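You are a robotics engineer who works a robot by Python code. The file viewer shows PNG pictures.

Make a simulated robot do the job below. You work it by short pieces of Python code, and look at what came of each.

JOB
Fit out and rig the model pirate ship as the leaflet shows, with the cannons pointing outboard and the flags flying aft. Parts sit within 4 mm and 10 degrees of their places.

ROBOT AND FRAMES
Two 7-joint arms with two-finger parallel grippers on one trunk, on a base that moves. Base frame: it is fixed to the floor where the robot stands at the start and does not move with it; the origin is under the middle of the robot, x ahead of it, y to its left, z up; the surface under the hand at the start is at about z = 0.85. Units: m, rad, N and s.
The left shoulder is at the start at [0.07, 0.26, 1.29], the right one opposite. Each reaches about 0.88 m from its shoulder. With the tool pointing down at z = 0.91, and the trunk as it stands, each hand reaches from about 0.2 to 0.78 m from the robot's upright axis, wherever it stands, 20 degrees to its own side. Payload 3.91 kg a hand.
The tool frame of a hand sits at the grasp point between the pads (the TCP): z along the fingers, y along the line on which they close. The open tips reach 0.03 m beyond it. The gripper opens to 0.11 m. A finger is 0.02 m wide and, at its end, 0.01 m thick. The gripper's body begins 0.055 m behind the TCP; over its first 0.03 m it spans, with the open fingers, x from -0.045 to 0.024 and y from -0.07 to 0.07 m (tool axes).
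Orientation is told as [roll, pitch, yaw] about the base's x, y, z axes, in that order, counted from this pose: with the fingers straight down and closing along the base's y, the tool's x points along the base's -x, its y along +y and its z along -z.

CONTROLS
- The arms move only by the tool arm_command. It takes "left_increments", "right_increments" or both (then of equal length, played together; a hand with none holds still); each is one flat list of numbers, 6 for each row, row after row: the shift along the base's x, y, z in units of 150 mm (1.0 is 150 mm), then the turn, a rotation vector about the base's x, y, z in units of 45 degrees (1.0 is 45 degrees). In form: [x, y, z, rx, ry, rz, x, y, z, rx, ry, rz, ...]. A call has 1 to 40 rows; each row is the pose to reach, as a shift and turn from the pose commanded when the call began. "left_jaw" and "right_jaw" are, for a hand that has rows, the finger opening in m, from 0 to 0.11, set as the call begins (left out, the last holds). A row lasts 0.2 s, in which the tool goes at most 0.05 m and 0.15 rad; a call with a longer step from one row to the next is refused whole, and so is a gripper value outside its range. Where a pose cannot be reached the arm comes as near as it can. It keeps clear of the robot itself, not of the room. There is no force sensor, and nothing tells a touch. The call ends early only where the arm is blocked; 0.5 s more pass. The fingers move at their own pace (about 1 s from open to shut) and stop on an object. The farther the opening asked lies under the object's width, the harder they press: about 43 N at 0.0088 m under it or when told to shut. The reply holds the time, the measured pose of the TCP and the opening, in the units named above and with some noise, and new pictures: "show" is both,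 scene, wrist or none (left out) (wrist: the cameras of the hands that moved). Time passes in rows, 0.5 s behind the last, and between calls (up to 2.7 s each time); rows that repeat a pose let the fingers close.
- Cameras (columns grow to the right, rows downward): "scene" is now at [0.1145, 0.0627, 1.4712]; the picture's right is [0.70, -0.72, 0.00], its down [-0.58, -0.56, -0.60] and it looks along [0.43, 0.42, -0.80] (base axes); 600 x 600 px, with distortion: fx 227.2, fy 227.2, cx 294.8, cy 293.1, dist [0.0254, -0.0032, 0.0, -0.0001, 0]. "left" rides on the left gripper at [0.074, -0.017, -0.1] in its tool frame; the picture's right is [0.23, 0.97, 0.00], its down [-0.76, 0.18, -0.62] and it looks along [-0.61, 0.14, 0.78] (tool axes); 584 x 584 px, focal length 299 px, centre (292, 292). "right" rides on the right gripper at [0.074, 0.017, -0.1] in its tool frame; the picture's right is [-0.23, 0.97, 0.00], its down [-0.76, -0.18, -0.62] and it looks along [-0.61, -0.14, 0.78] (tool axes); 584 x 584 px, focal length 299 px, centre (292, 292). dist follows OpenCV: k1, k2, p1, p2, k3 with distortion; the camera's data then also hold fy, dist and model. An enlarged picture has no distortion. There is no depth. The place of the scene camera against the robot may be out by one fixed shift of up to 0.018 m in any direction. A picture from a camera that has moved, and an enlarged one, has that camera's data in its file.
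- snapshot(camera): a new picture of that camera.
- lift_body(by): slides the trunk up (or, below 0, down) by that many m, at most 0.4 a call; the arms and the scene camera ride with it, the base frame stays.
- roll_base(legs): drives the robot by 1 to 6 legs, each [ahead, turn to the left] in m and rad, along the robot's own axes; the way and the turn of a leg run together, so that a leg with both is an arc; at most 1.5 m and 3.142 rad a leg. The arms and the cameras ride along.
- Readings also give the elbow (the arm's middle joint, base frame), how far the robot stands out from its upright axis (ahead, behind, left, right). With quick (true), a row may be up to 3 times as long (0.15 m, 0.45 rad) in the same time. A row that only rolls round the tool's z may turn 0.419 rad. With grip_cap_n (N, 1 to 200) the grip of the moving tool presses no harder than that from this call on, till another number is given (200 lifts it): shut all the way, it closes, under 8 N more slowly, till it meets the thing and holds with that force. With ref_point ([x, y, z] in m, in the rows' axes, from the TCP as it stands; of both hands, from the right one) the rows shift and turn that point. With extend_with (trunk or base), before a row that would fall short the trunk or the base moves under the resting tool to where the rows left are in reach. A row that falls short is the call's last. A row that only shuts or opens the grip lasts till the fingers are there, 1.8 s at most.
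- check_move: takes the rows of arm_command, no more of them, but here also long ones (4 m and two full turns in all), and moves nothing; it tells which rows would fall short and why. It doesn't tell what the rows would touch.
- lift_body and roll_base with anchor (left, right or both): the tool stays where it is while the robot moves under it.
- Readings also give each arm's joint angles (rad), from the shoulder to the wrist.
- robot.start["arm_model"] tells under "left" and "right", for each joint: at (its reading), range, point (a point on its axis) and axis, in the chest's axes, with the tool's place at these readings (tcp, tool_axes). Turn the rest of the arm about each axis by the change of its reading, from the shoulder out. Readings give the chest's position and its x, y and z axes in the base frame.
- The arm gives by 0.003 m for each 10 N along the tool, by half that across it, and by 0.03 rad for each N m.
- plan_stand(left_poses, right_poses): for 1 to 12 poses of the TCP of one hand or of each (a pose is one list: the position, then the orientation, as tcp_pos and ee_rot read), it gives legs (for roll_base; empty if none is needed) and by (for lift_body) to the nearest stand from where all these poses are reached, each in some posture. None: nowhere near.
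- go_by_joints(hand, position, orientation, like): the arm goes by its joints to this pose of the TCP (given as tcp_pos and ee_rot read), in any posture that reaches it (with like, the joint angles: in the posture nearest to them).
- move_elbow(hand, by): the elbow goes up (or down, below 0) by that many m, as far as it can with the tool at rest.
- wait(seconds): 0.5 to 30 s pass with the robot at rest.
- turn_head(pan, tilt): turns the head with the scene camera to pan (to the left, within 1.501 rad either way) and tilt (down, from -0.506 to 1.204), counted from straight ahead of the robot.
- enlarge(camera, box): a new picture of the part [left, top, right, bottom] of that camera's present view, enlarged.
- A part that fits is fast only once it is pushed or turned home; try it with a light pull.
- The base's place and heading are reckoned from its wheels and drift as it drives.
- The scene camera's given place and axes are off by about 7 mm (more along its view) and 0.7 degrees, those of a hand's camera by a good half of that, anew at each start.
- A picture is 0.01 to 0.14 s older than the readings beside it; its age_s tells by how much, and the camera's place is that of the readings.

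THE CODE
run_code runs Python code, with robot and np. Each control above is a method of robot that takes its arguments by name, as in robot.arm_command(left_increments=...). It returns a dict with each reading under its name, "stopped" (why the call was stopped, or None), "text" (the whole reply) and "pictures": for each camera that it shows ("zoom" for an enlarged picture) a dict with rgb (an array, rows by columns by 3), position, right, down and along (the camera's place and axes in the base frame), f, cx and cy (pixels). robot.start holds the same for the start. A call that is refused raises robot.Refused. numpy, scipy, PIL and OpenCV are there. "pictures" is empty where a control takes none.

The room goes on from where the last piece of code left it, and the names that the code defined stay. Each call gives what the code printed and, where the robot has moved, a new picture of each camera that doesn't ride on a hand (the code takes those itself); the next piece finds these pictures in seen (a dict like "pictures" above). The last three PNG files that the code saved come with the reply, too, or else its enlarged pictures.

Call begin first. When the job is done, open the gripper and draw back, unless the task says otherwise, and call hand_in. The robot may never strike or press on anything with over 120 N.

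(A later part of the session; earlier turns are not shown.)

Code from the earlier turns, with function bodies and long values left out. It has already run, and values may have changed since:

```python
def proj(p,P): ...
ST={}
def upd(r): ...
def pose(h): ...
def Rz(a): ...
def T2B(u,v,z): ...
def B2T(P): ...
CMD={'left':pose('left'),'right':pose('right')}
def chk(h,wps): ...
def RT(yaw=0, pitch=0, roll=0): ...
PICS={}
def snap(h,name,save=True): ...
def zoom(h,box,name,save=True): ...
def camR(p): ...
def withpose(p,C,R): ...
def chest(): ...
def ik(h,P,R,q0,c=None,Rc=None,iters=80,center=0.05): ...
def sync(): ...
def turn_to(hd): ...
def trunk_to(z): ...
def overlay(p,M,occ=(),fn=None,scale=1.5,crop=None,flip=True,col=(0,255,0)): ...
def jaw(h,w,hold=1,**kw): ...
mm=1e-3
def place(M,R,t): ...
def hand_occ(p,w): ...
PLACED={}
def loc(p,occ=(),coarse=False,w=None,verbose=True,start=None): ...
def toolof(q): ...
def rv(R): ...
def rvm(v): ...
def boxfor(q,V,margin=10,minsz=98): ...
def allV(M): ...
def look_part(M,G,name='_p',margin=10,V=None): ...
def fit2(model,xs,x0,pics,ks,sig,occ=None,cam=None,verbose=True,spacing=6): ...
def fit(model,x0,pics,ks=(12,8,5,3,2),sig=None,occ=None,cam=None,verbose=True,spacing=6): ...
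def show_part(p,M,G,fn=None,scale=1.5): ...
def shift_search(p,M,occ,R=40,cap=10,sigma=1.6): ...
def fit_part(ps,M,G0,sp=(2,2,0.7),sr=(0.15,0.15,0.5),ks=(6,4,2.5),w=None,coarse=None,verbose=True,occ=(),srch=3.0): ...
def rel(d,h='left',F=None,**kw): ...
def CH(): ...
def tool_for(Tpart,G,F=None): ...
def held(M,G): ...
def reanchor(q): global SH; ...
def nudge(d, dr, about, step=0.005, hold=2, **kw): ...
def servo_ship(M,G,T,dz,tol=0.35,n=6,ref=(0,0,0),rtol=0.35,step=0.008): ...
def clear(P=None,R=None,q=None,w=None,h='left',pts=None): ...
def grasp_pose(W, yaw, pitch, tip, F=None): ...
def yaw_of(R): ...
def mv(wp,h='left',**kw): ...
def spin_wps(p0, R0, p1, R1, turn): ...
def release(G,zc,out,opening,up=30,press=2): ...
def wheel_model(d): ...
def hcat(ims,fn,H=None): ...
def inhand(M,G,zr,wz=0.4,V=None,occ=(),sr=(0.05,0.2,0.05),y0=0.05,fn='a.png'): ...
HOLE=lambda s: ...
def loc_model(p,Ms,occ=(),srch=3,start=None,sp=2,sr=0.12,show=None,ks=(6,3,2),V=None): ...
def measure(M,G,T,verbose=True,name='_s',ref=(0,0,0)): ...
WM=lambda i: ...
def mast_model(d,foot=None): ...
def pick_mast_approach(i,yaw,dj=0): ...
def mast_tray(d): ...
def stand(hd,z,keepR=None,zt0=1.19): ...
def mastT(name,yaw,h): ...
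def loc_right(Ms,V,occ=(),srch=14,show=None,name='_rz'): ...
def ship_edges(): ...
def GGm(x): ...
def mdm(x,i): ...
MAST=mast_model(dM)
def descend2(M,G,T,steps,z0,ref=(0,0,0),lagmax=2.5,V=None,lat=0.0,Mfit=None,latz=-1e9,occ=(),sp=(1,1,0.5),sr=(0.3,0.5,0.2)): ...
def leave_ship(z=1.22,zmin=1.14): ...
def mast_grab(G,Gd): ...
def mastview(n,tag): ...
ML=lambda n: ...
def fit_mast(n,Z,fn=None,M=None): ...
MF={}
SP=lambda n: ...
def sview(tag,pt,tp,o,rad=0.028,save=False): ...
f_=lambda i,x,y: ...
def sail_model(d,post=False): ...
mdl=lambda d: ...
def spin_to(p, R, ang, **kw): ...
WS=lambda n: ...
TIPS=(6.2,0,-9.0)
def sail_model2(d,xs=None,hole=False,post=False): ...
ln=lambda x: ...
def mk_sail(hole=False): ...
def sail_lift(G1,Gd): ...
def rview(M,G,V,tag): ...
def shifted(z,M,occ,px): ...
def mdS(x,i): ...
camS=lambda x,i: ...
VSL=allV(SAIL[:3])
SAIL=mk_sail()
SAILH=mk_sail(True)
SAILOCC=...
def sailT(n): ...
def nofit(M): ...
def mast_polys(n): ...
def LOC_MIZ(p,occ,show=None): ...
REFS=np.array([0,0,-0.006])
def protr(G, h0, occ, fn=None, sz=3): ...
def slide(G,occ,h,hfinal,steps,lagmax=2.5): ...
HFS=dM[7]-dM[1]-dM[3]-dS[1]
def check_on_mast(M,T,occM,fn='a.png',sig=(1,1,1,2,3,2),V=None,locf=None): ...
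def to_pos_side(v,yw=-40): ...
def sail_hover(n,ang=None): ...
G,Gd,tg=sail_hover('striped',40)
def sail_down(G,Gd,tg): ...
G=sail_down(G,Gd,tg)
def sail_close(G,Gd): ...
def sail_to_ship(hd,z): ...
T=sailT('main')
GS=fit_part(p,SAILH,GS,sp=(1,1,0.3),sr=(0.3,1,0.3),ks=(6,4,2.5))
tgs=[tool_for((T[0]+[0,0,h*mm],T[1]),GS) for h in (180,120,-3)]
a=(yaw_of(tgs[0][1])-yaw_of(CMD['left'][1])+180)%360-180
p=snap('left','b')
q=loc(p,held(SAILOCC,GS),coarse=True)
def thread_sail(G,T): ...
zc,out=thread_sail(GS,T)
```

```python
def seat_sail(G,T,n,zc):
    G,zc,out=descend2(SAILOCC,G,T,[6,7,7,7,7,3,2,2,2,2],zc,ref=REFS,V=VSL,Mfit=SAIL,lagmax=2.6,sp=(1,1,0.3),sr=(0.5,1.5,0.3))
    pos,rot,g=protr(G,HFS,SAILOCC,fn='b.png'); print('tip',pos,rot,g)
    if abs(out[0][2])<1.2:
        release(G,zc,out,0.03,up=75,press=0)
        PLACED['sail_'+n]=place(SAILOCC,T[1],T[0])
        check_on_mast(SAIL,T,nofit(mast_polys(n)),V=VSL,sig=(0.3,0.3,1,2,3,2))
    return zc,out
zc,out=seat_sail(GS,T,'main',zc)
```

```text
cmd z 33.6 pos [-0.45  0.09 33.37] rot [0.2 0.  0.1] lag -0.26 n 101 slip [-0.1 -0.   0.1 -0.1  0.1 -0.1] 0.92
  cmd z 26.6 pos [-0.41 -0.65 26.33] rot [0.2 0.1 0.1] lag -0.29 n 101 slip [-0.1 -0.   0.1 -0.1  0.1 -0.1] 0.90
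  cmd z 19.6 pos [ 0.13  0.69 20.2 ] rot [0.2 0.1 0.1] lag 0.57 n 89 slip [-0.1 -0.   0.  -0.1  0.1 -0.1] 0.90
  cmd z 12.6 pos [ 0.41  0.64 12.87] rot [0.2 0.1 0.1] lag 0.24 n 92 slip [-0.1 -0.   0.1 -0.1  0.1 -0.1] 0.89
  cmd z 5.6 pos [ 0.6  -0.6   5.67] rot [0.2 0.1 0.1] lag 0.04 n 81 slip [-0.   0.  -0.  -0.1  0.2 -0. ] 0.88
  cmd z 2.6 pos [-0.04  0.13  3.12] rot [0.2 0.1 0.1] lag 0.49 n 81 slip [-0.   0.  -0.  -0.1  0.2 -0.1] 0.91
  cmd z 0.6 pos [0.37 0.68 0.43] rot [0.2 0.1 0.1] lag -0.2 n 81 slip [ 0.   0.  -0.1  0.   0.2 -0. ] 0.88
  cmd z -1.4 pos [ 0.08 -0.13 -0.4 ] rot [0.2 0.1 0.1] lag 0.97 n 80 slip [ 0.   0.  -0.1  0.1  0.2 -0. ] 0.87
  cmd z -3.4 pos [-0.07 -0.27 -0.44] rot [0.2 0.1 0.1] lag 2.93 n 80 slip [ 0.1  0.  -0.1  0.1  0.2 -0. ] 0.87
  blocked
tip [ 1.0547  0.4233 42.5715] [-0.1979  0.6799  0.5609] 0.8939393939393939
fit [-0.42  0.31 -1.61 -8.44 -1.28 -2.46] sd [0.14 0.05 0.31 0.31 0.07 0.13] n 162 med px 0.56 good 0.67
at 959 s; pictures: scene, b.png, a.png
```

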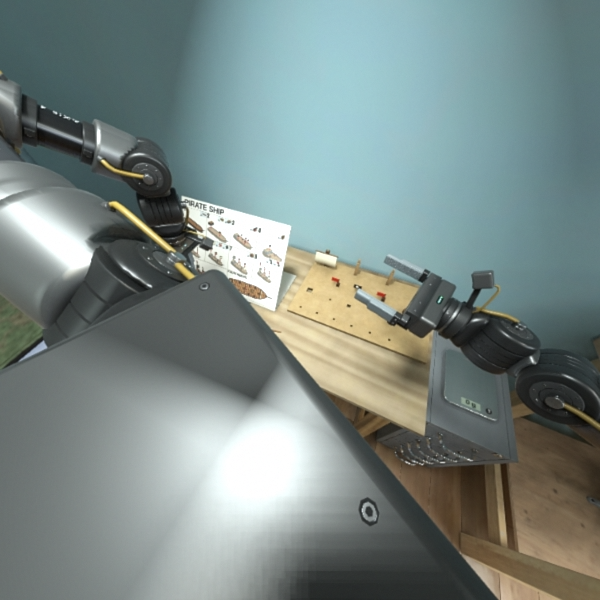

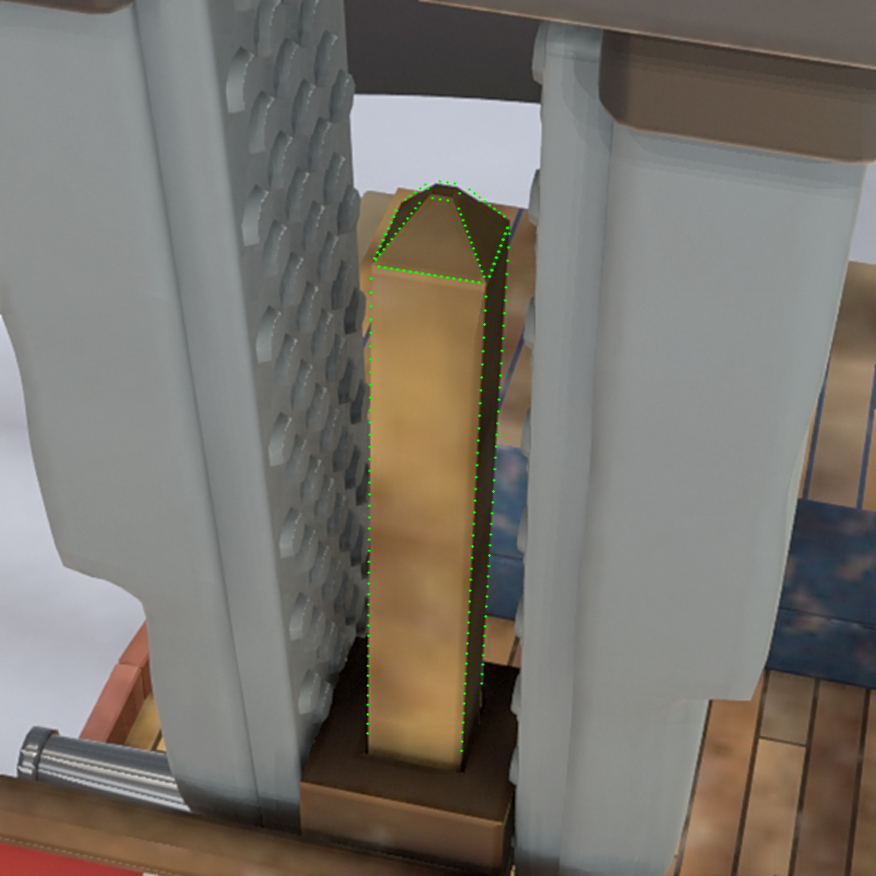

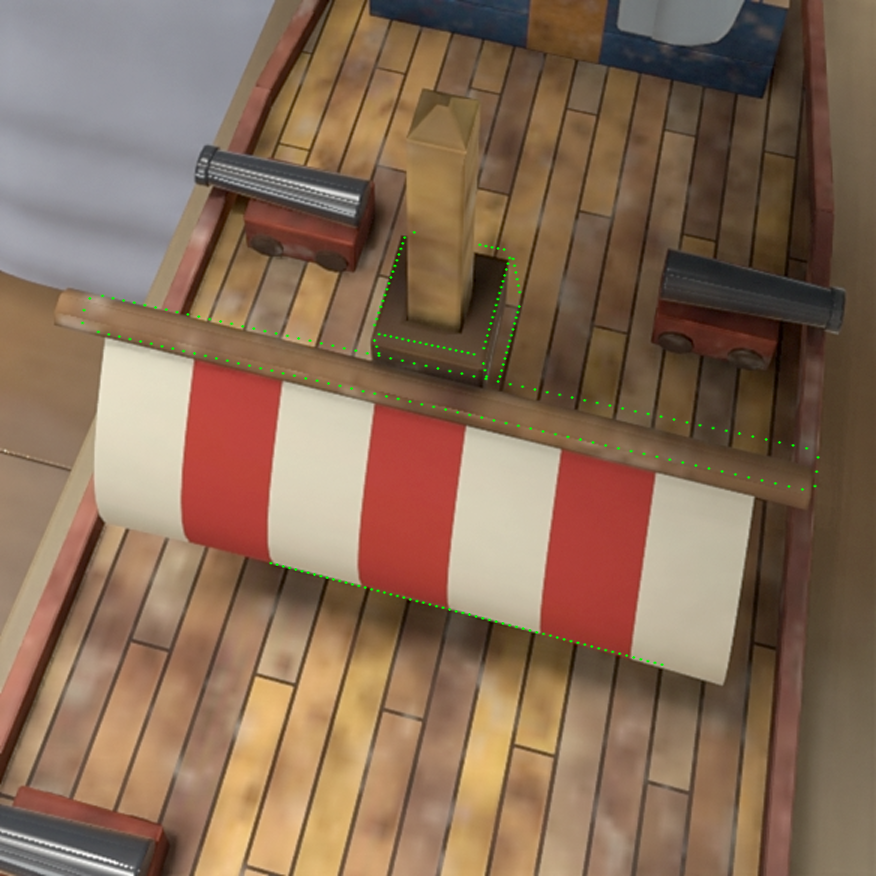

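```python
def check_on_mast(M,T,occM,fn='a.png',sig=(1,1,1,2,3,2),V=None,locf=None,x0=(0,0,0,0,0,0),srch=4):
    p=snap('left','_s',save=False); q=(locf or (lambda p:loc(p,verbose=False)))(p); print('n',q['n'])
    Vv=allV(place(M,T[1],T[0])) if V is None else V@T[1].T+T[0]
    z=zoom('left',boxfor(q,Vv,12),'_c',save=False); z=withpose(z,q['position'],camR(q)); w=ST['left_gripper_width']; PICS['_chk']=z
    md=lambda x,i:place(M,T[1]@rvm(x[3:6]),T[0]+T[1]@np.array(x[:3])*mm); oc=hand_occ(z,w)+list(occM)
    xs=np.array(x0,float); u0=proj(z,T[0])[0]; J=np.array([proj(z,T[0]+T[1]@e*mm)[0]-u0 for e in np.eye(3)[:2]]).T
    s,sc=shift_search(z,md(xs,0),oc,R=int(srch*np.linalg.norm(J,axis=0).max())); xs[:2]+=np.linalg.solve(J,s)
    x=fit2(md,xs,x0,[z],(6,3,2),sig,occ=lambda x,i:oc); overlay(z,md(x,0),oc,fn=fn); return x
x=check_on_mast(SAIL,T,nofit(mast_polys('main')),V=VSL,sig=(1,1,0.5,0.7,2,1),x0=(0,0,0,0,-2.5,0))
z=PICS['_chk']; T0=MF['main']
md=lambda x,i:place(MAST[2:],rvm(x[3:6])@T0[1],T0[0]+np.array(x[:3])*mm)
xm=fit(md,[0]*6,[z],ks=(14,8,5,3,2),sig=(0.1,0.1,0.1,1,1,1),occ=lambda x,i:PLACED['sail_main']); overlay(z,md(xm,0),PLACED['sail_main'],fn='b.png');
```

```text
n 89
fit [-2.3   0.06 -0.26  0.42 -2.86  0.08] sd [0.1  0.04 0.21 0.22 0.05 0.09] n 208 med px 0.51 good 0.82
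fit [-0.02 -0.01 -0.03  1.24 -0.07  0.34] sd [0.09 0.1  0.1  0.05 0.04 0.38] n 72 med px 0.33 good 0.96
at 959 s; pictures: a.png, b.png
```

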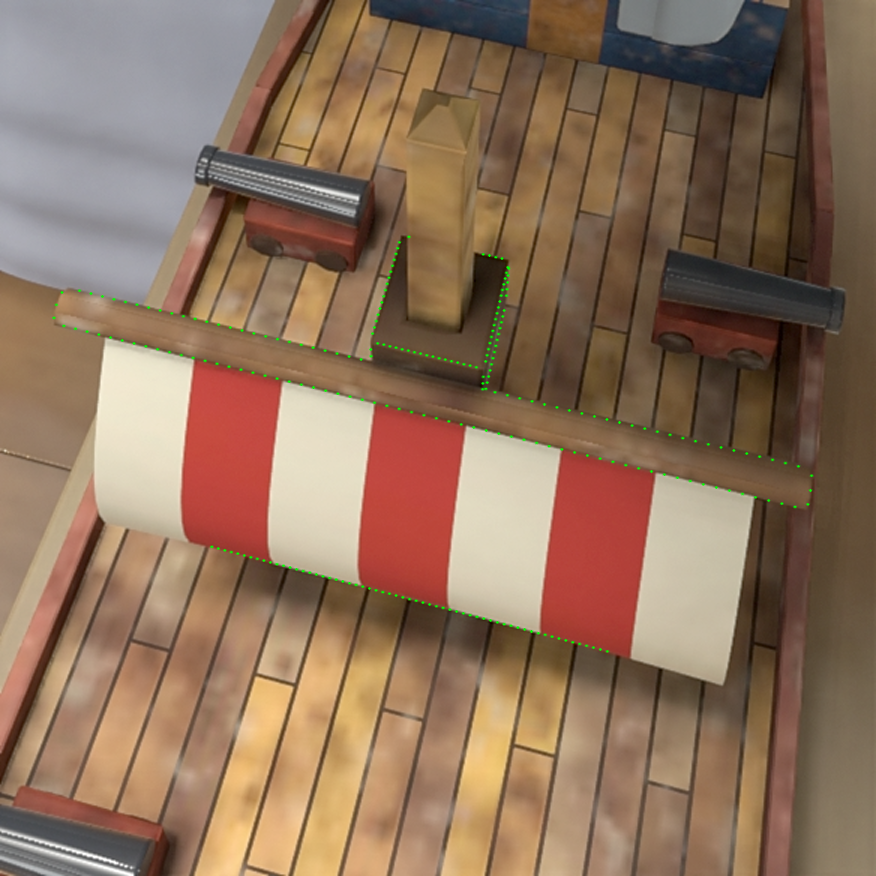

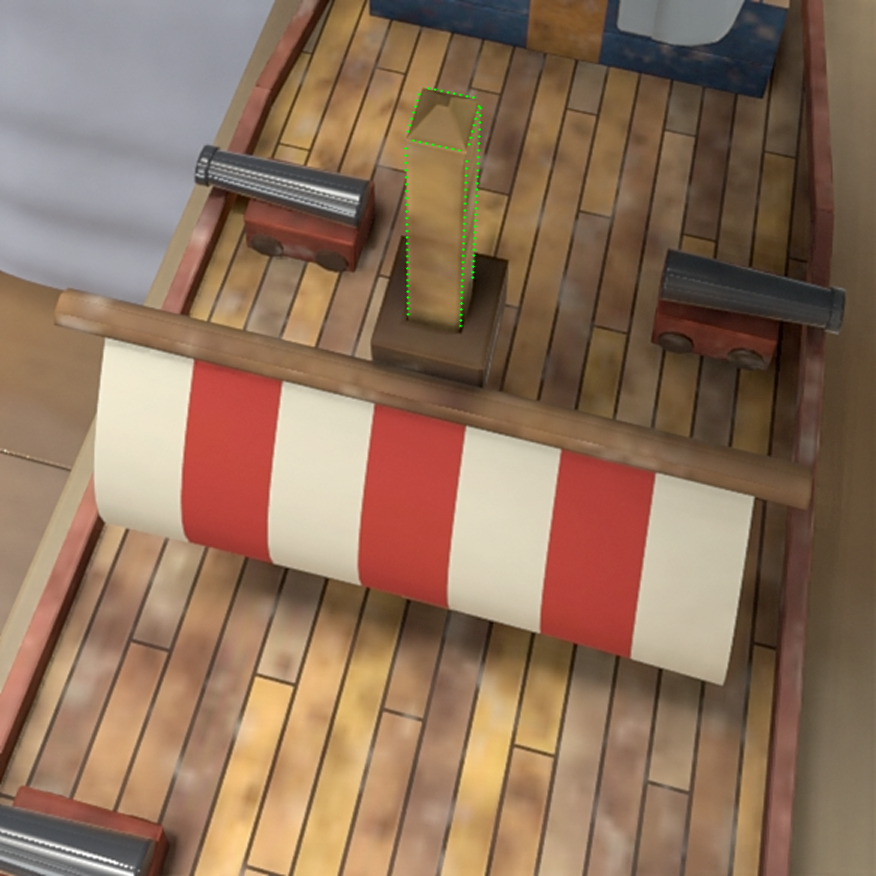

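```python
leave_ship()
stand(-0.72,1.30,zt0=1.23)
to_pos_side(0.03)
W=WS('white'); tg=grasp_pose(W,0,-10,TIPS)
print(chk('left',spin_wps(*CMD['left'],tg[0]+T2B(-0.02,0,0.07),tg[1],40)+[(tg[0]+[0,0,0.03],tg[1]),tg]))
mv(spin_wps(*CMD['left'],T2B(0.76,0.10,1.10),RT(-10,-10),30))
mv(spin_wps(*CMD['left'],T2B(0.775,0.16,1.07),RT(0,-10),10)); print(B2T(np.array(ST['left_elbow'])))
snap('left','a');
```

```text
base [0.0022, -0.0016, -0.729] None left T [ 0.5485 -0.1273  1.2838]
chest [0.0012, 0.0003, 1.3016] None
spin 265.4766736183228
left at T [0.6402 0.0291 1.1489] err mm [ 0.2 -0.9 -1.1] rot err [ 0.05  0.15 -0.01] w 0.0308
   q [0.548, 2.089, -0.609, 2.258, -1.164, 0.206, 2.433] leaflet 0.210 hand, wall 0.171 hand
every row is in reach
left at T [0.7624 0.1    1.0991] err mm [ 2.4 -0.  -0.9] rot err [-0.35  0.27  0.02] w 0.0308
   q [0.527, 1.986, -0.843, 1.775, -1.114, 0.161, 2.491] leaflet 0.154 hand, wall 0.054 hand
left at T [0.7759 0.1612 1.0691] err mm [ 0.9  1.2 -0.9] rot err [-0.34  0.2  -0.29] w 0.0308
   q [0.6, 2.007, -1.082, 1.684, -0.993, 0.171, 2.524] leaflet 0.111 hand, wall 0.040 hand
[0.5489 0.2834 1.4222]
at 979 s; pictures: scene, a.png
```

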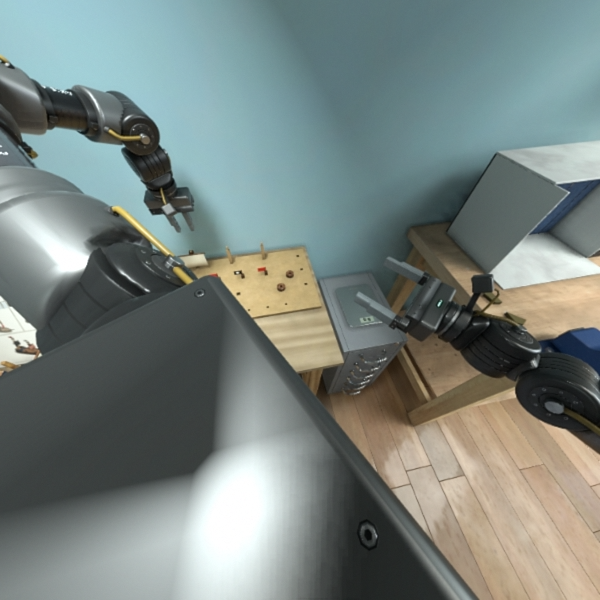

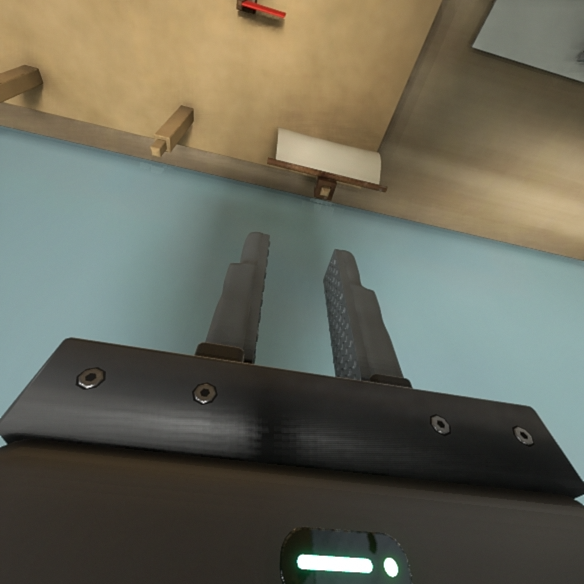

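```python
G,Gd,tg=sail_hover('white',0)
```

```text
left at T [0.7765 0.1864 1.0303] err mm [0.8 1.9 0. ] rot err [-0.06  0.03 -0.3 ] w 0.0308
   q [0.637, 1.983, -1.253, 1.646, -0.864, 0.154, 2.482] leaflet 0.088 hand, wall 0.040 hand
left at T [0.797  0.1852 0.9852] err mm [ 1.3  0.7 -0.1] rot err [-0.06  0.15 -0.3 ] w 0.0308
   q [0.62, 1.874, -1.316, 1.52, -0.792, 0.148, 2.449] leaflet 0.096 hand, wall 0.019 hand
fit [ 0.56 -2.07  0.48  0.21 -0.04  0.06] sd [0.09 0.03 0.17 0.17 0.05 0.09] n 227 med px 0.22 good 0.93
offset [ 0.5 -2.1  0.5] rot [ 0.21 -3.04  0.07] 0.8487687706947327 0.9251101321585903
at 981 s; pictures: scene, a.png
```

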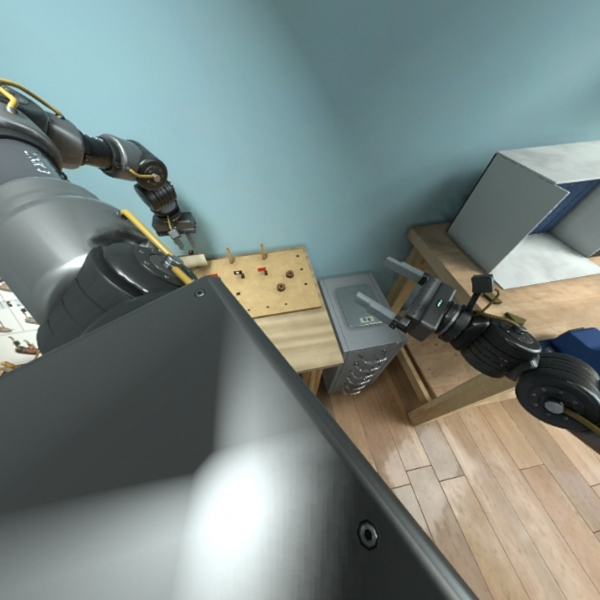

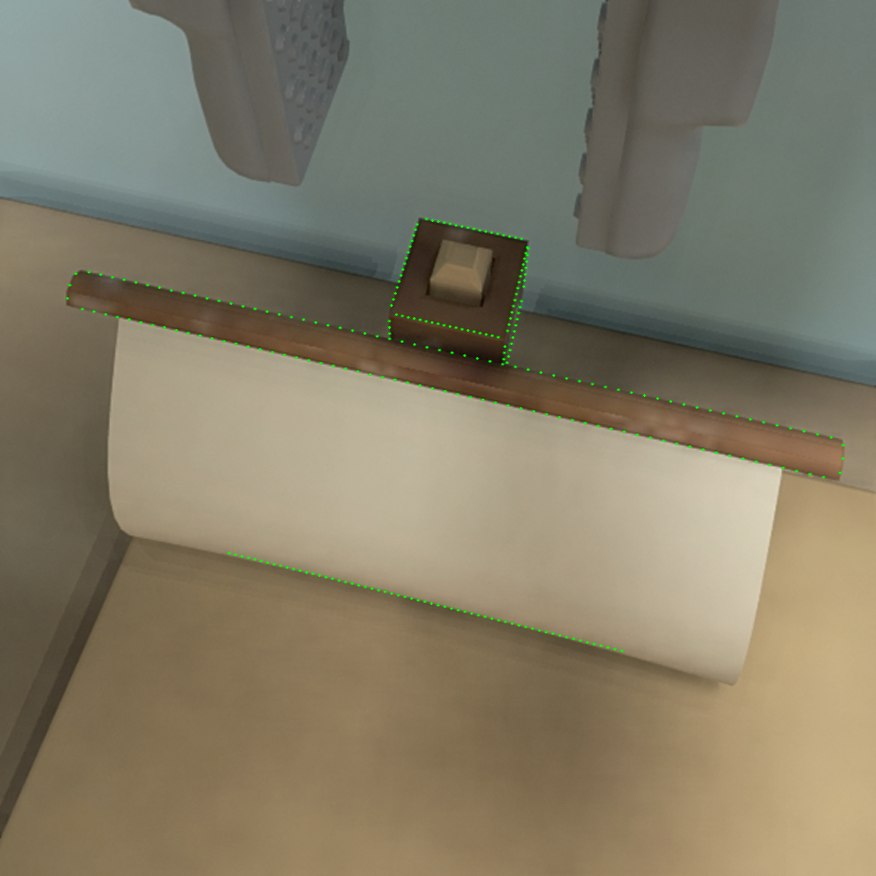

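```python
G=sail_down(G,Gd,tg)
e=Gd[1].T@(G[0]-Gd[0])*1e3
if np.abs(e).max()<1.0: GS=sail_close(G,Gd)
```

```text
fit [ 0.63  1.01 -0.67  0.24 -0.14 -0.18] sd [0.1  0.04 0.16 0.16 0.06 0.1 ] n 226 med px 0.2 good 0.91
  part err [ 0.63  1.01 -0.67] [ 0.24 -0.14 -0.18] tcp z 0.9721 cmd 0.9728
fit [ 0.27 -0.13 -0.26  0.46 -0.11 -0.03] sd [0.11 0.04 0.15 0.16 0.06 0.1 ] n 223 med px 0.31 good 0.76
  part err [ 0.27 -0.13 -0.26] [ 0.46 -0.11 -0.03] tcp z 0.9605 cmd 0.9602
[0.618, 1.833, -1.361, 1.499, -0.744, 0.127, 2.468] leaflet 0.090 hand, wall 0.020 hand
left at T [0.7965 0.1825 0.9605] err mm [ 0.8 -0.3  0.3] rot err [-0.15  0.09 -0.1 ] w 0.0133
fit [-0.55  0.22 -0.04 -0.4   2.06 -0.03] sd [0.09 0.06 0.13 0.21 0.06 0.14] n 202 med px 0.22 good 0.86
closed [ 4.86  0.1  19.82] [ 0.06  1.95 -0.05]
left at T [0.796  0.1827 0.9663] err mm [ 0.3 -0.1 -0.9] rot err [-0.15  0.26 -0.1 ] w 0.0133
fit [-0.02 -0.    0.01 -0.04  0.01 -0.03] sd [0.1  0.06 0.13 0.21 0.06 0.15] n 202 med px 0.26 good 0.91
lifted [ 4.88  0.09 19.8 ] [ 0.02  1.96 -0.08]
left at T [0.7983 0.1831 0.9849] err mm [ 2.6  0.3 -0.3] rot err [-0.15  0.2  -0.16] w 0.0133
fit [ 0.03 -0.01 -0.02 -0.02  0.03 -0.01] sd [0.09 0.05 0.12 0.2  0.06 0.15] n 202 med px 0.25 good 0.9
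lifted [ 4.86  0.08 19.82] [-0.01  1.98 -0.09]
at 989 s; pictures: scene, a.png
```

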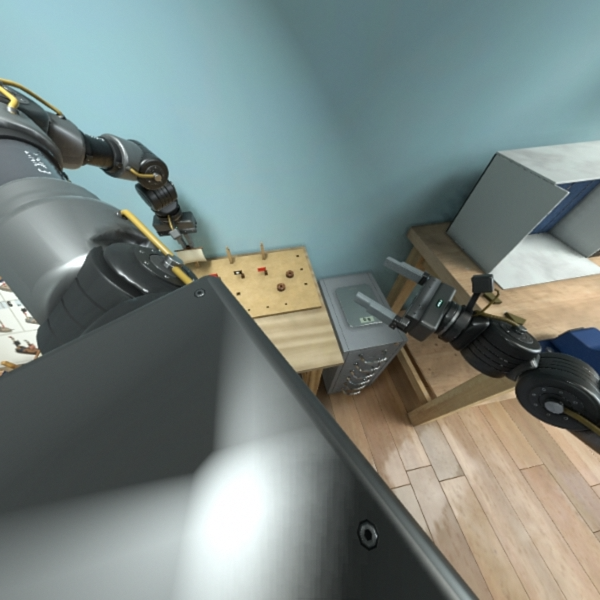

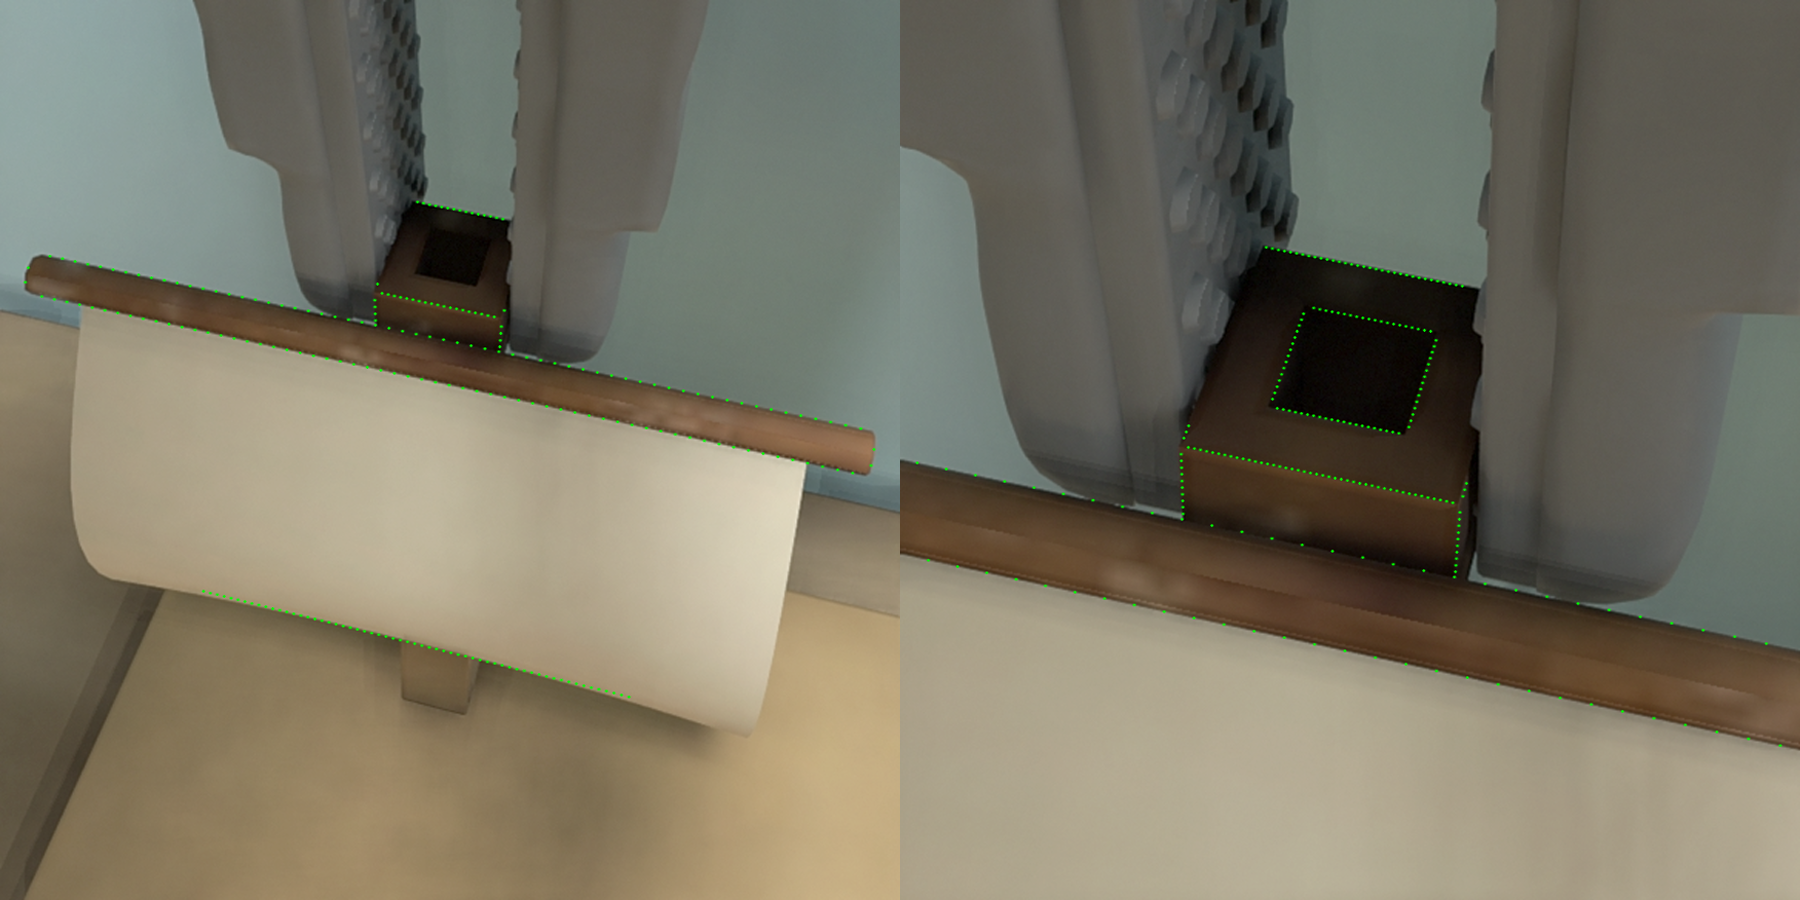

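```python
rel((0,0,50),step=0.015,verbose=False)
mv([(T2B(0.76,0.06,1.07),CMD['left'][1])],verbose=False)
sail_to_ship(0.0,1.42)
T=sailT('fore'); print(T[0])
p=look_part(SAIL,GS,V=VSL,margin=6); GS=fit_part(p,SAILH,GS,sp=(1,1,0.3),sr=(0.3,1,0.3),ks=(6,4,2.5))
tgs=[tool_for((T[0]+[0,0,h*mm],T[1]),GS) for h in (150,120,-3)]
a=(yaw_of(tgs[0][1])-yaw_of(CMD['left'][1])+180)%360-180
print(B2T(CMD['left'][0]),B2T(pose('right')[0]))
print(a,chk('left',spin_wps(*CMD['left'],tgs[0][0],tgs[0][1],a)+tgs[1:]))
```

```text
chest [0.0023, -0.0, 1.4209] None
base [0.0071, -0.0006, 0.003] None left T [0.4926 0.271  1.3496]
[-0.     -0.1599  0.0967]
fit [-0.13  0.05  0.08  0.    0.02 -0.04] sd [0.09 0.05 0.12 0.16 0.06 0.11] n 210 med px 0.21 good 0.94
[0.4926 0.271  1.3496] [0.4593 0.0296 1.2699]
-81.05034549647655 left hand would fall short: row 10, 14 (row 10: joint 2, 4 at its end (1 is at the shoulder); short by 0.008 m and 0.052 rad; another posture of the arm reaches the last pose; with extend_with the robot looks for a place from which the rows are in reach)
at 1008 s; pictures: scene, 1858_zoom.png
```

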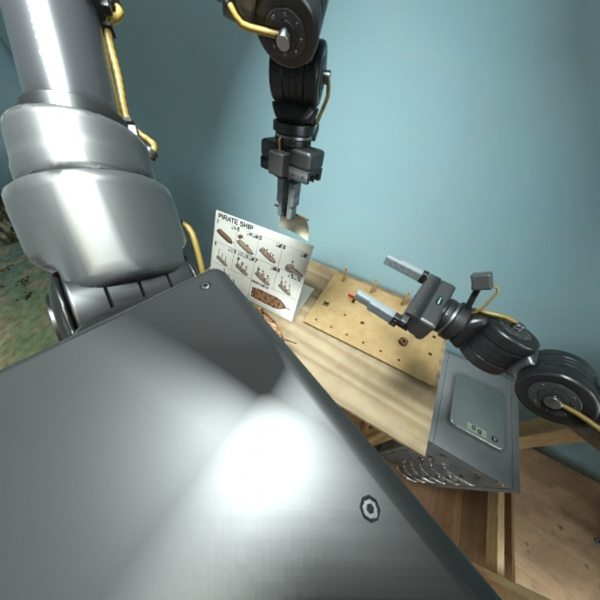

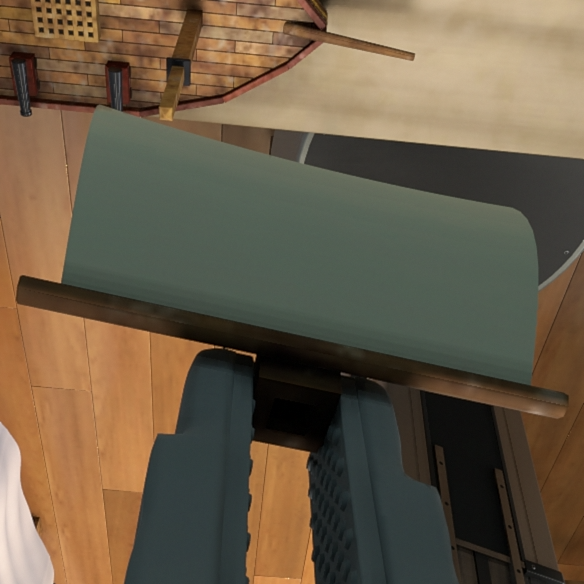

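```python
P,R=CMD['right']; F=CH()
mv([(P+F.R@np.array([0,-0.09,0]),R)],h='right')
turn_to(0.2)
a=(yaw_of(tgs[0][1])-yaw_of(CMD['left'][1])+180)%360-180
print(B2T(CMD['left'][0]),B2T(pose('right')[0]))
print(a,chk('left',spin_wps(*CMD['left'],tgs[0][0],tgs[0][1],a)+tgs[1:]))
```

```text
right at T [ 0.4267 -0.0555  1.2711] err mm [-2.3 -0.3  1.2] rot err [ 0.06 -0.01 -0.11] w 0.1102
base [0.0002, 0.0012, 0.204] None left T [0.4283 0.3609 1.3496]
[0.4283 0.3609 1.3496] [0.4302 0.0307 1.2702]
-92.59484300052145 left hand would fall short: row 15, 16 (row 15: joint 1, 2 at its end (1 is at the shoulder); short by 0.009 m and 0.0 rad; another posture of the arm reaches the last pose; with extend_with the robot looks for a place from which the rows are in reach)
at 1011 s; pictures: scene
```

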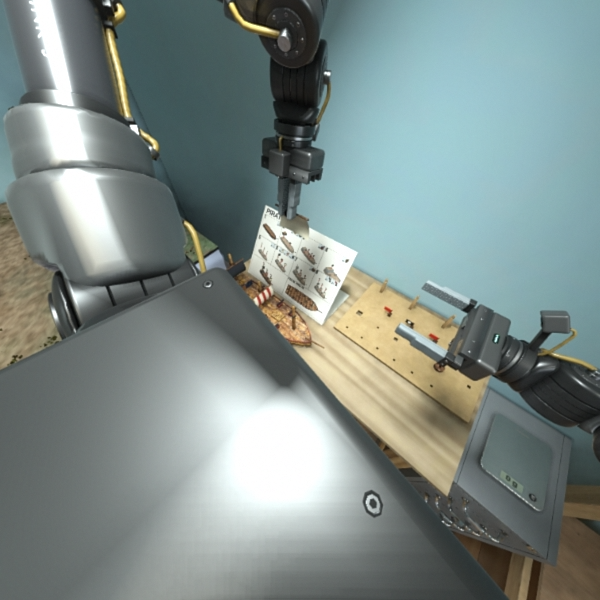

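```python
mv(spin_wps(*CMD['left'],tgs[0][0],tgs[0][1],a),hold=2); print(B2T(np.array(ST['left_elbow'])))
r=upd(robot.move_elbow(hand='left',by=-0.08)); print(ST['left_joint angles'],B2T(np.array(ST['left_elbow'])),clear()); sync()
print(chk('left',tgs[1:]))
p=snap('left','b'); q=loc(p,held(SAILOCC,GS),coarse=True)
```

```text
left at T [0.4072 0.3352 1.1529] err mm [-0.8  1.2 -0.4] rot err [0.05 0.11 0.22] w 0.0133
   q [-0.894, 2.388, 0.443, 2.4, -0.969, -0.084, -1.627] leaflet 0.199 finger, wall 0.374 j5
[0.3807 0.4599 1.576 ]
[-1.148, 2.176, 0.941, 2.412, -1.372, -0.047, -1.604] [0.371  0.5066 1.4992] leaflet 0.198 finger, wall 0.378 j5
left hand would fall short: row 3, 4 (row 3: joint 1, 2 at its end (1 is at the shoulder); short by 0.009 m and 0.0 rad; another posture of the arm reaches the last pose; with extend_with the robot looks for a place from which the rows are in reach)
coarse 28 / 28
loc n 75 / 78 med 0.069 d mm [-2.02 -0.37  0.16] d deg [ 0.26  0.03 -0.02] sd [0.85 1.06 0.41]
at 1015 s; pictures: scene, b.png
```

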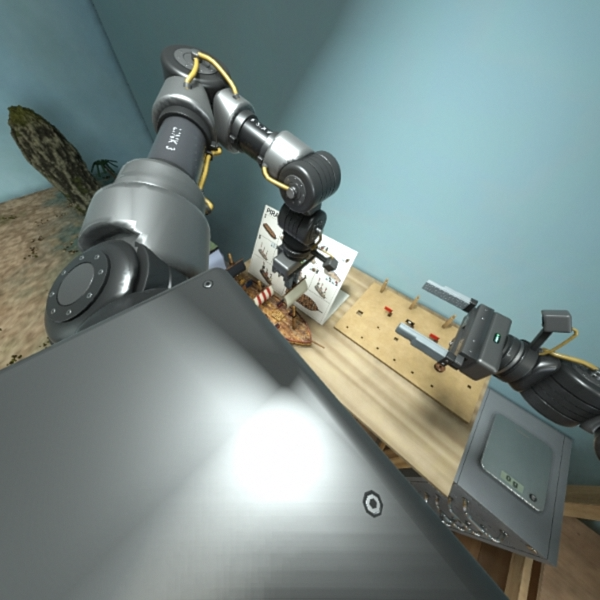

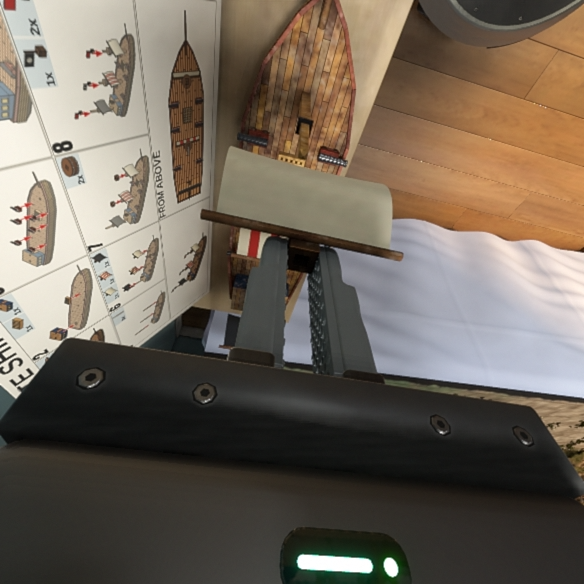

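```python
rel((0,0,40),step=0.015,verbose=False)
turn_to(0.09); trunk_to(1.39)
tgs=[tool_for((T[0]+[0,0,h*mm],T[1]),GS) for h in (150,120,-8)]
print(ST['left_joint angles'],chk('left',tgs))
```

```text
base [0.0009, 0.0018, 0.094] None left T [0.4439 0.2858 1.1926]
chest [0.0003, 0.0002, 1.3916] None
[-0.899, 2.231, 0.757, 2.44, -1.272, 0.066, -1.613] left hand would fall short: row 6 (row 6: joint 1, 2 at its end (1 is at the shoulder); short by 0.015 m and 0.0 rad; another posture of the arm reaches the last pose; with extend_with the robot looks for a place from which the rows are in reach)
at 1019 s; pictures: scene
```

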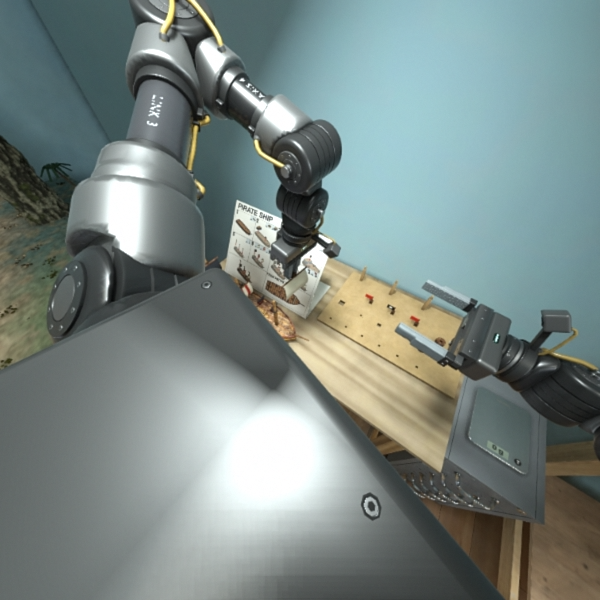

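```python
def scan(tgs,hds,zs,q0=(0,1.9,-0.3,2.3,-1.1,0,-1.8)):
    c0,Rc0=chest(); h0=ST['robot x, y, heading'][2]
    for hd in hds:
        row=[]
        for z in zs:
            c=np.array([c0[0],c0[1],z]); Rc=Rz(hd-h0)@Rc0; ms=[]
            for t in tgs:
                q,e,m=ik('left',t[0],t[1],q0,c,Rc); ms.append((m.min() if e<1e-3 else -1,int(m.argmin())+1))
            row.append(' '.join(f'{a:.2f}/j{b}' for a,b in ms))
        print(hd,' | '.join(row))
scan(tgs[1:],[-0.1,0,0.1,0.2,0.3,0.4],[1.2,1.28,1.34,1.39,1.43])
```

```text
-0.1 -0.05/j4 -0.12/j4 | -0.12/j4 -0.05/j4 | -0.11/j4 0.05/j4 | -0.07/j4 0.06/j1 | -0.02/j4 0.26/j4
0 0.00/j4 -0.07/j4 | -0.07/j4 -0.00/j4 | -0.06/j4 0.09/j4 | -0.02/j4 -0.03/j1 | 0.03/j4 -0.19/j1
0.1 0.07/j4 -0.01/j4 | -0.00/j4 0.06/j4 | -0.00/j4 0.09/j1 | 0.04/j4 -0.08/j1 | 0.09/j4 -0.22/j1
0.2 0.14/j4 0.07/j4 | 0.07/j4 0.13/j4 | 0.08/j4 0.03/j1 | 0.11/j4 -0.14/j1 | 0.14/j1 -0.26/j1
0.3 0.11/j2 0.13/j2 | 0.14/j2 0.09/j2 | 0.13/j2 -0.04/j1 | 0.10/j2 -0.20/j1 | 0.06/j1 -0.32/j1
0.4 0.03/j2 0.04/j2 | 0.05/j2 -0.02/j2 | 0.03/j2 -0.09/j1 | -0.00/j2 -0.23/j1 | -0.05/j2 -0.34/j1
at 1019 s; pictures: none, as the robot has not moved
```

```python
mv([(T2B(0.48,0.27,1.31),CMD['left'][1])])
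turn_to(0.25); trunk_to(1.28)
a=(yaw_of(tgs[0][1])-yaw_of(CMD['left'][1])+180)%360-180
print(B2T(CMD['left'][0]),B2T(pose('right')[0]))
print(a,chk('left',spin_wps(*CMD['left'],tgs[0][0],tgs[0][1],a)+tgs[1:]))
```

```text
left at T [0.4805 0.2703 1.3085] err mm [ 0.5  0.3 -1.5] rot err [0.01 0.11 0.02] w 0.0133
   q [-0.494, 2.388, 0.691, 2.236, -1.29, 0.515, -1.803] leaflet 0.225 finger, wall 0.309 hand
base [-0.0009, 0.0037, 0.249] None left T [0.4323 0.345  1.3083]
chest [0.0019, 0.0001, 1.2813] None
[0.432  0.3426 1.1976] [0.4274 0.0514 1.1304]
-2.400628823331317 every row is in reach
at 1024 s; pictures: scene
```

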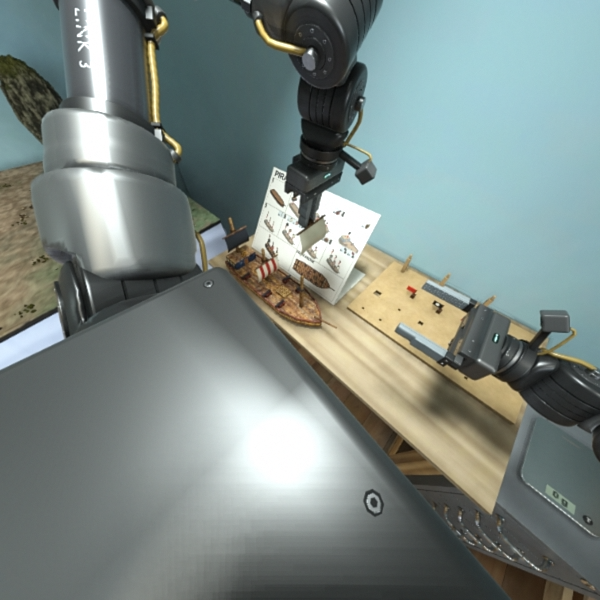

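```python
mv(spin_wps(*CMD['left'],tgs[0][0],tgs[0][1],a)+[tool_for((T[0]+[0,0,125*mm],T[1]),GS)],hold=2)
p=snap('left','b'); q=loc(p,held(SAILOCC,GS),coarse=True); reanchor(q)
e,er,q=measure(SAILOCC,GS,T,ref=REFS)
# is the fore mast's stop collar where the model says?
z=zoom('left',boxfor(q,[MF['fore'][0]+[0,0,0.0],MF['fore'][0]+[0,0,0.13]],14),'_c',save=False); z=withpose(z,q['position'],camR(q))
Rt=toolof(q); overlay(z,mast_polys('fore'),place(held(SAILOCC,GS),Rt[1],Rt[0]),fn='a.png');
```

```text
left at T [0.4078 0.3341 1.1263] err mm [-0.3  0.1 -2. ] rot err [0.16 0.16 0.06] w 0.0133
   q [-0.635, 2.365, 0.67, 2.402, -1.185, 0.298, -1.655] leaflet 0.185 finger, wall 0.380 hand
coarse 28 / 28
loc n 77 / 77 med 0.067 d mm [-1.12  0.72 -0.26] d deg [ 0.14 -0.18 -0.04] sd [0.7  0.86 0.37]
ship moved by [ 1.2 -0.3  0.3] 0.04
  pos err [ -1.28   0.21 124.19] rot [ 0.25 -0.03 -0.03] n 77 sd [0.58 0.64 0.28] d [0.2 0.4 0.1] w 0.0133
at 1026 s; pictures: scene, b.png, a.png
```

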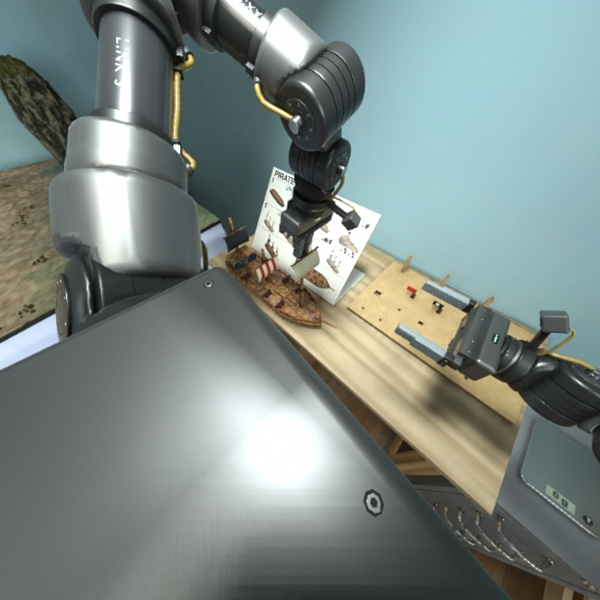

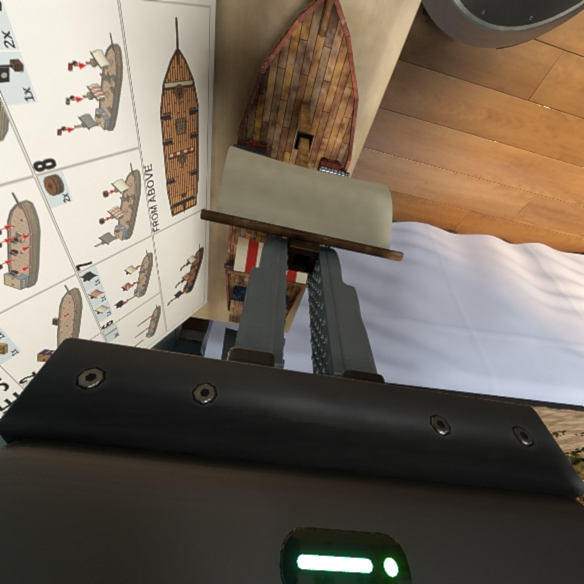

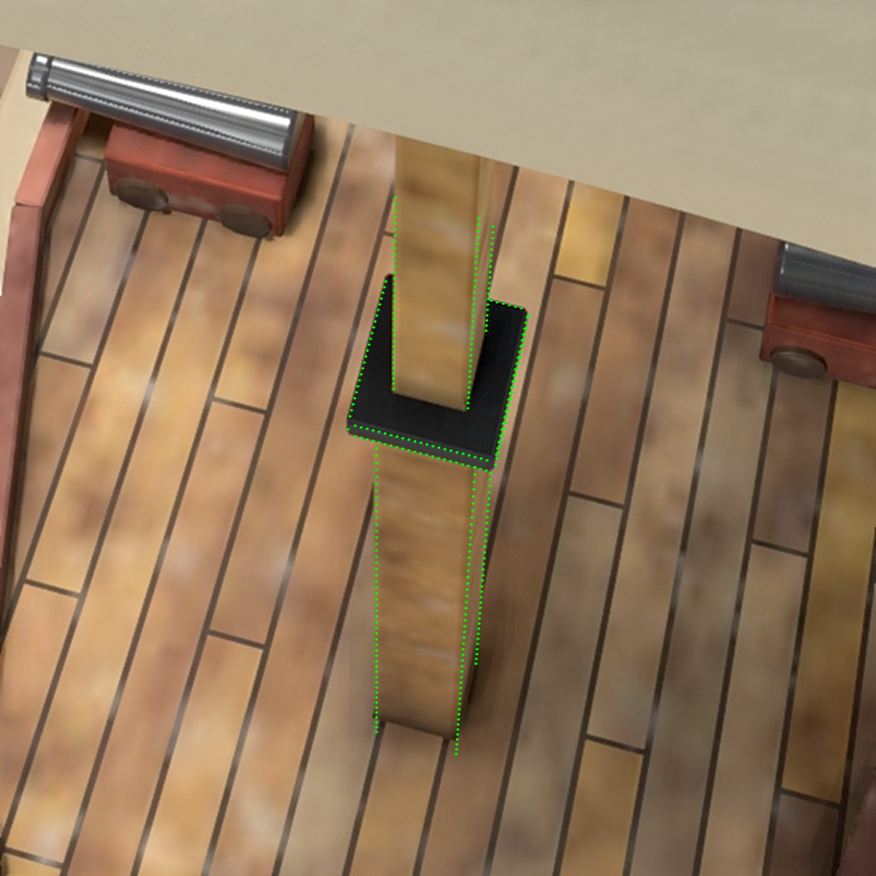

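```python
zc,out=thread_sail(GS,T); print(ST['left_joint angles'])
```

```text
pos err [-1.21  0.22  8.18] rot [ 0.24 -0.01 -0.02] n 77 sd [0.58 0.64 0.28] d [0.3 0.4 0.1] w 0.0133
  pos err [-0.37 -0.51 -0.33] rot [ 0.16 -0.04 -0.02] n 77 sd [0.54 0.62 0.28] d [-0.9 -1.3  0.5] w 0.0133
  pos err [ 0.39  0.12 86.19] rot [ 0.28  0.01 -0.04] n 76 sd [0.39 0.2  0.18] d [-0.6  0.1  0.6] w 0.0133
  pos err [-0.63  1.03  1.41] rot [ 0.21 -0.01 -0.03] n 67 sd [0.36 0.18 0.18] d [-0.3  0.2 -0. ] w 0.0133
  pos err [ 0.64 -0.09 -0.32] rot [ 0.3   0.03 -0.04] n 71 sd [0.34 0.16 0.17] d [-0.5 -0.4  0.7] w 0.0133
  pos err [ 0.   -0.39 -0.4 ] rot [-0.43  0.03 -0.08] n 59 sd [0.4  0.19 0.19] d [ 0.  -1.2 -0.4] w 0.0133
  cmd z 56.6 pos [-0.07 -0.98 56.72] rot [-0.5  0.1 -0. ] lag 0.12 n 56 slip [ 0.   0.  -0.1 -0.1  0.  -0. ] 0.91
  cmd z 54.6 pos [-0.13 -0.81 55.62] rot [-0.5 -0.  -0. ] lag 1.02 n 62 slip [ 0.   0.  -0.1 -0.1  0.1  0. ] 0.89
  cmd z 52.6 pos [-0.4  -0.24 54.1 ] rot [-0.4 -0.  -0.1] lag 1.5 n 61 slip [ 0.   0.1 -0.1 -0.1  0.1 -0. ] 0.88
  cmd z 50.6 pos [ 0.04  0.03 51.99] rot [-0.5  0.1 -0.1] lag 1.39 n 57 slip [ 0.   0.1 -0.1 -0.1 -0.1 -0. ] 0.94
  cmd z 48.6 pos [ 0.33 -0.05 49.68] rot [-0.4  0.2 -0. ] lag 1.08 n 58 slip [ 0.   0.1 -0.1 -0.1 -0.  -0. ] 0.95
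  cmd z 45.6 pos [-0.34 -0.44 46.83] rot [-0.5  0.  -0.1] lag 1.23 n 59 slip [ 0.   0.1 -0.1 -0.2 -0.  -0. ] 0.93
  cmd z 42.6 pos [ 0.17 -0.34 43.34] rot [-0.5  0.1 -0. ] lag 0.74 n 51 slip [ 0.   0.1 -0.1 -0.2  0.  -0. ] 0.94
  cmd z 39.6 pos [ 0.27 -0.33 40.8 ] rot [-0.4  0.1 -0. ] lag 1.2 n 50 slip [ 0.1  0.1 -0.1 -0.1  0.  -0. ] 0.94
[-0.871, 2.36, 0.632, 2.388, -1.108, 0.051, -1.637]
at 1038 s; pictures: scene, a.png
```

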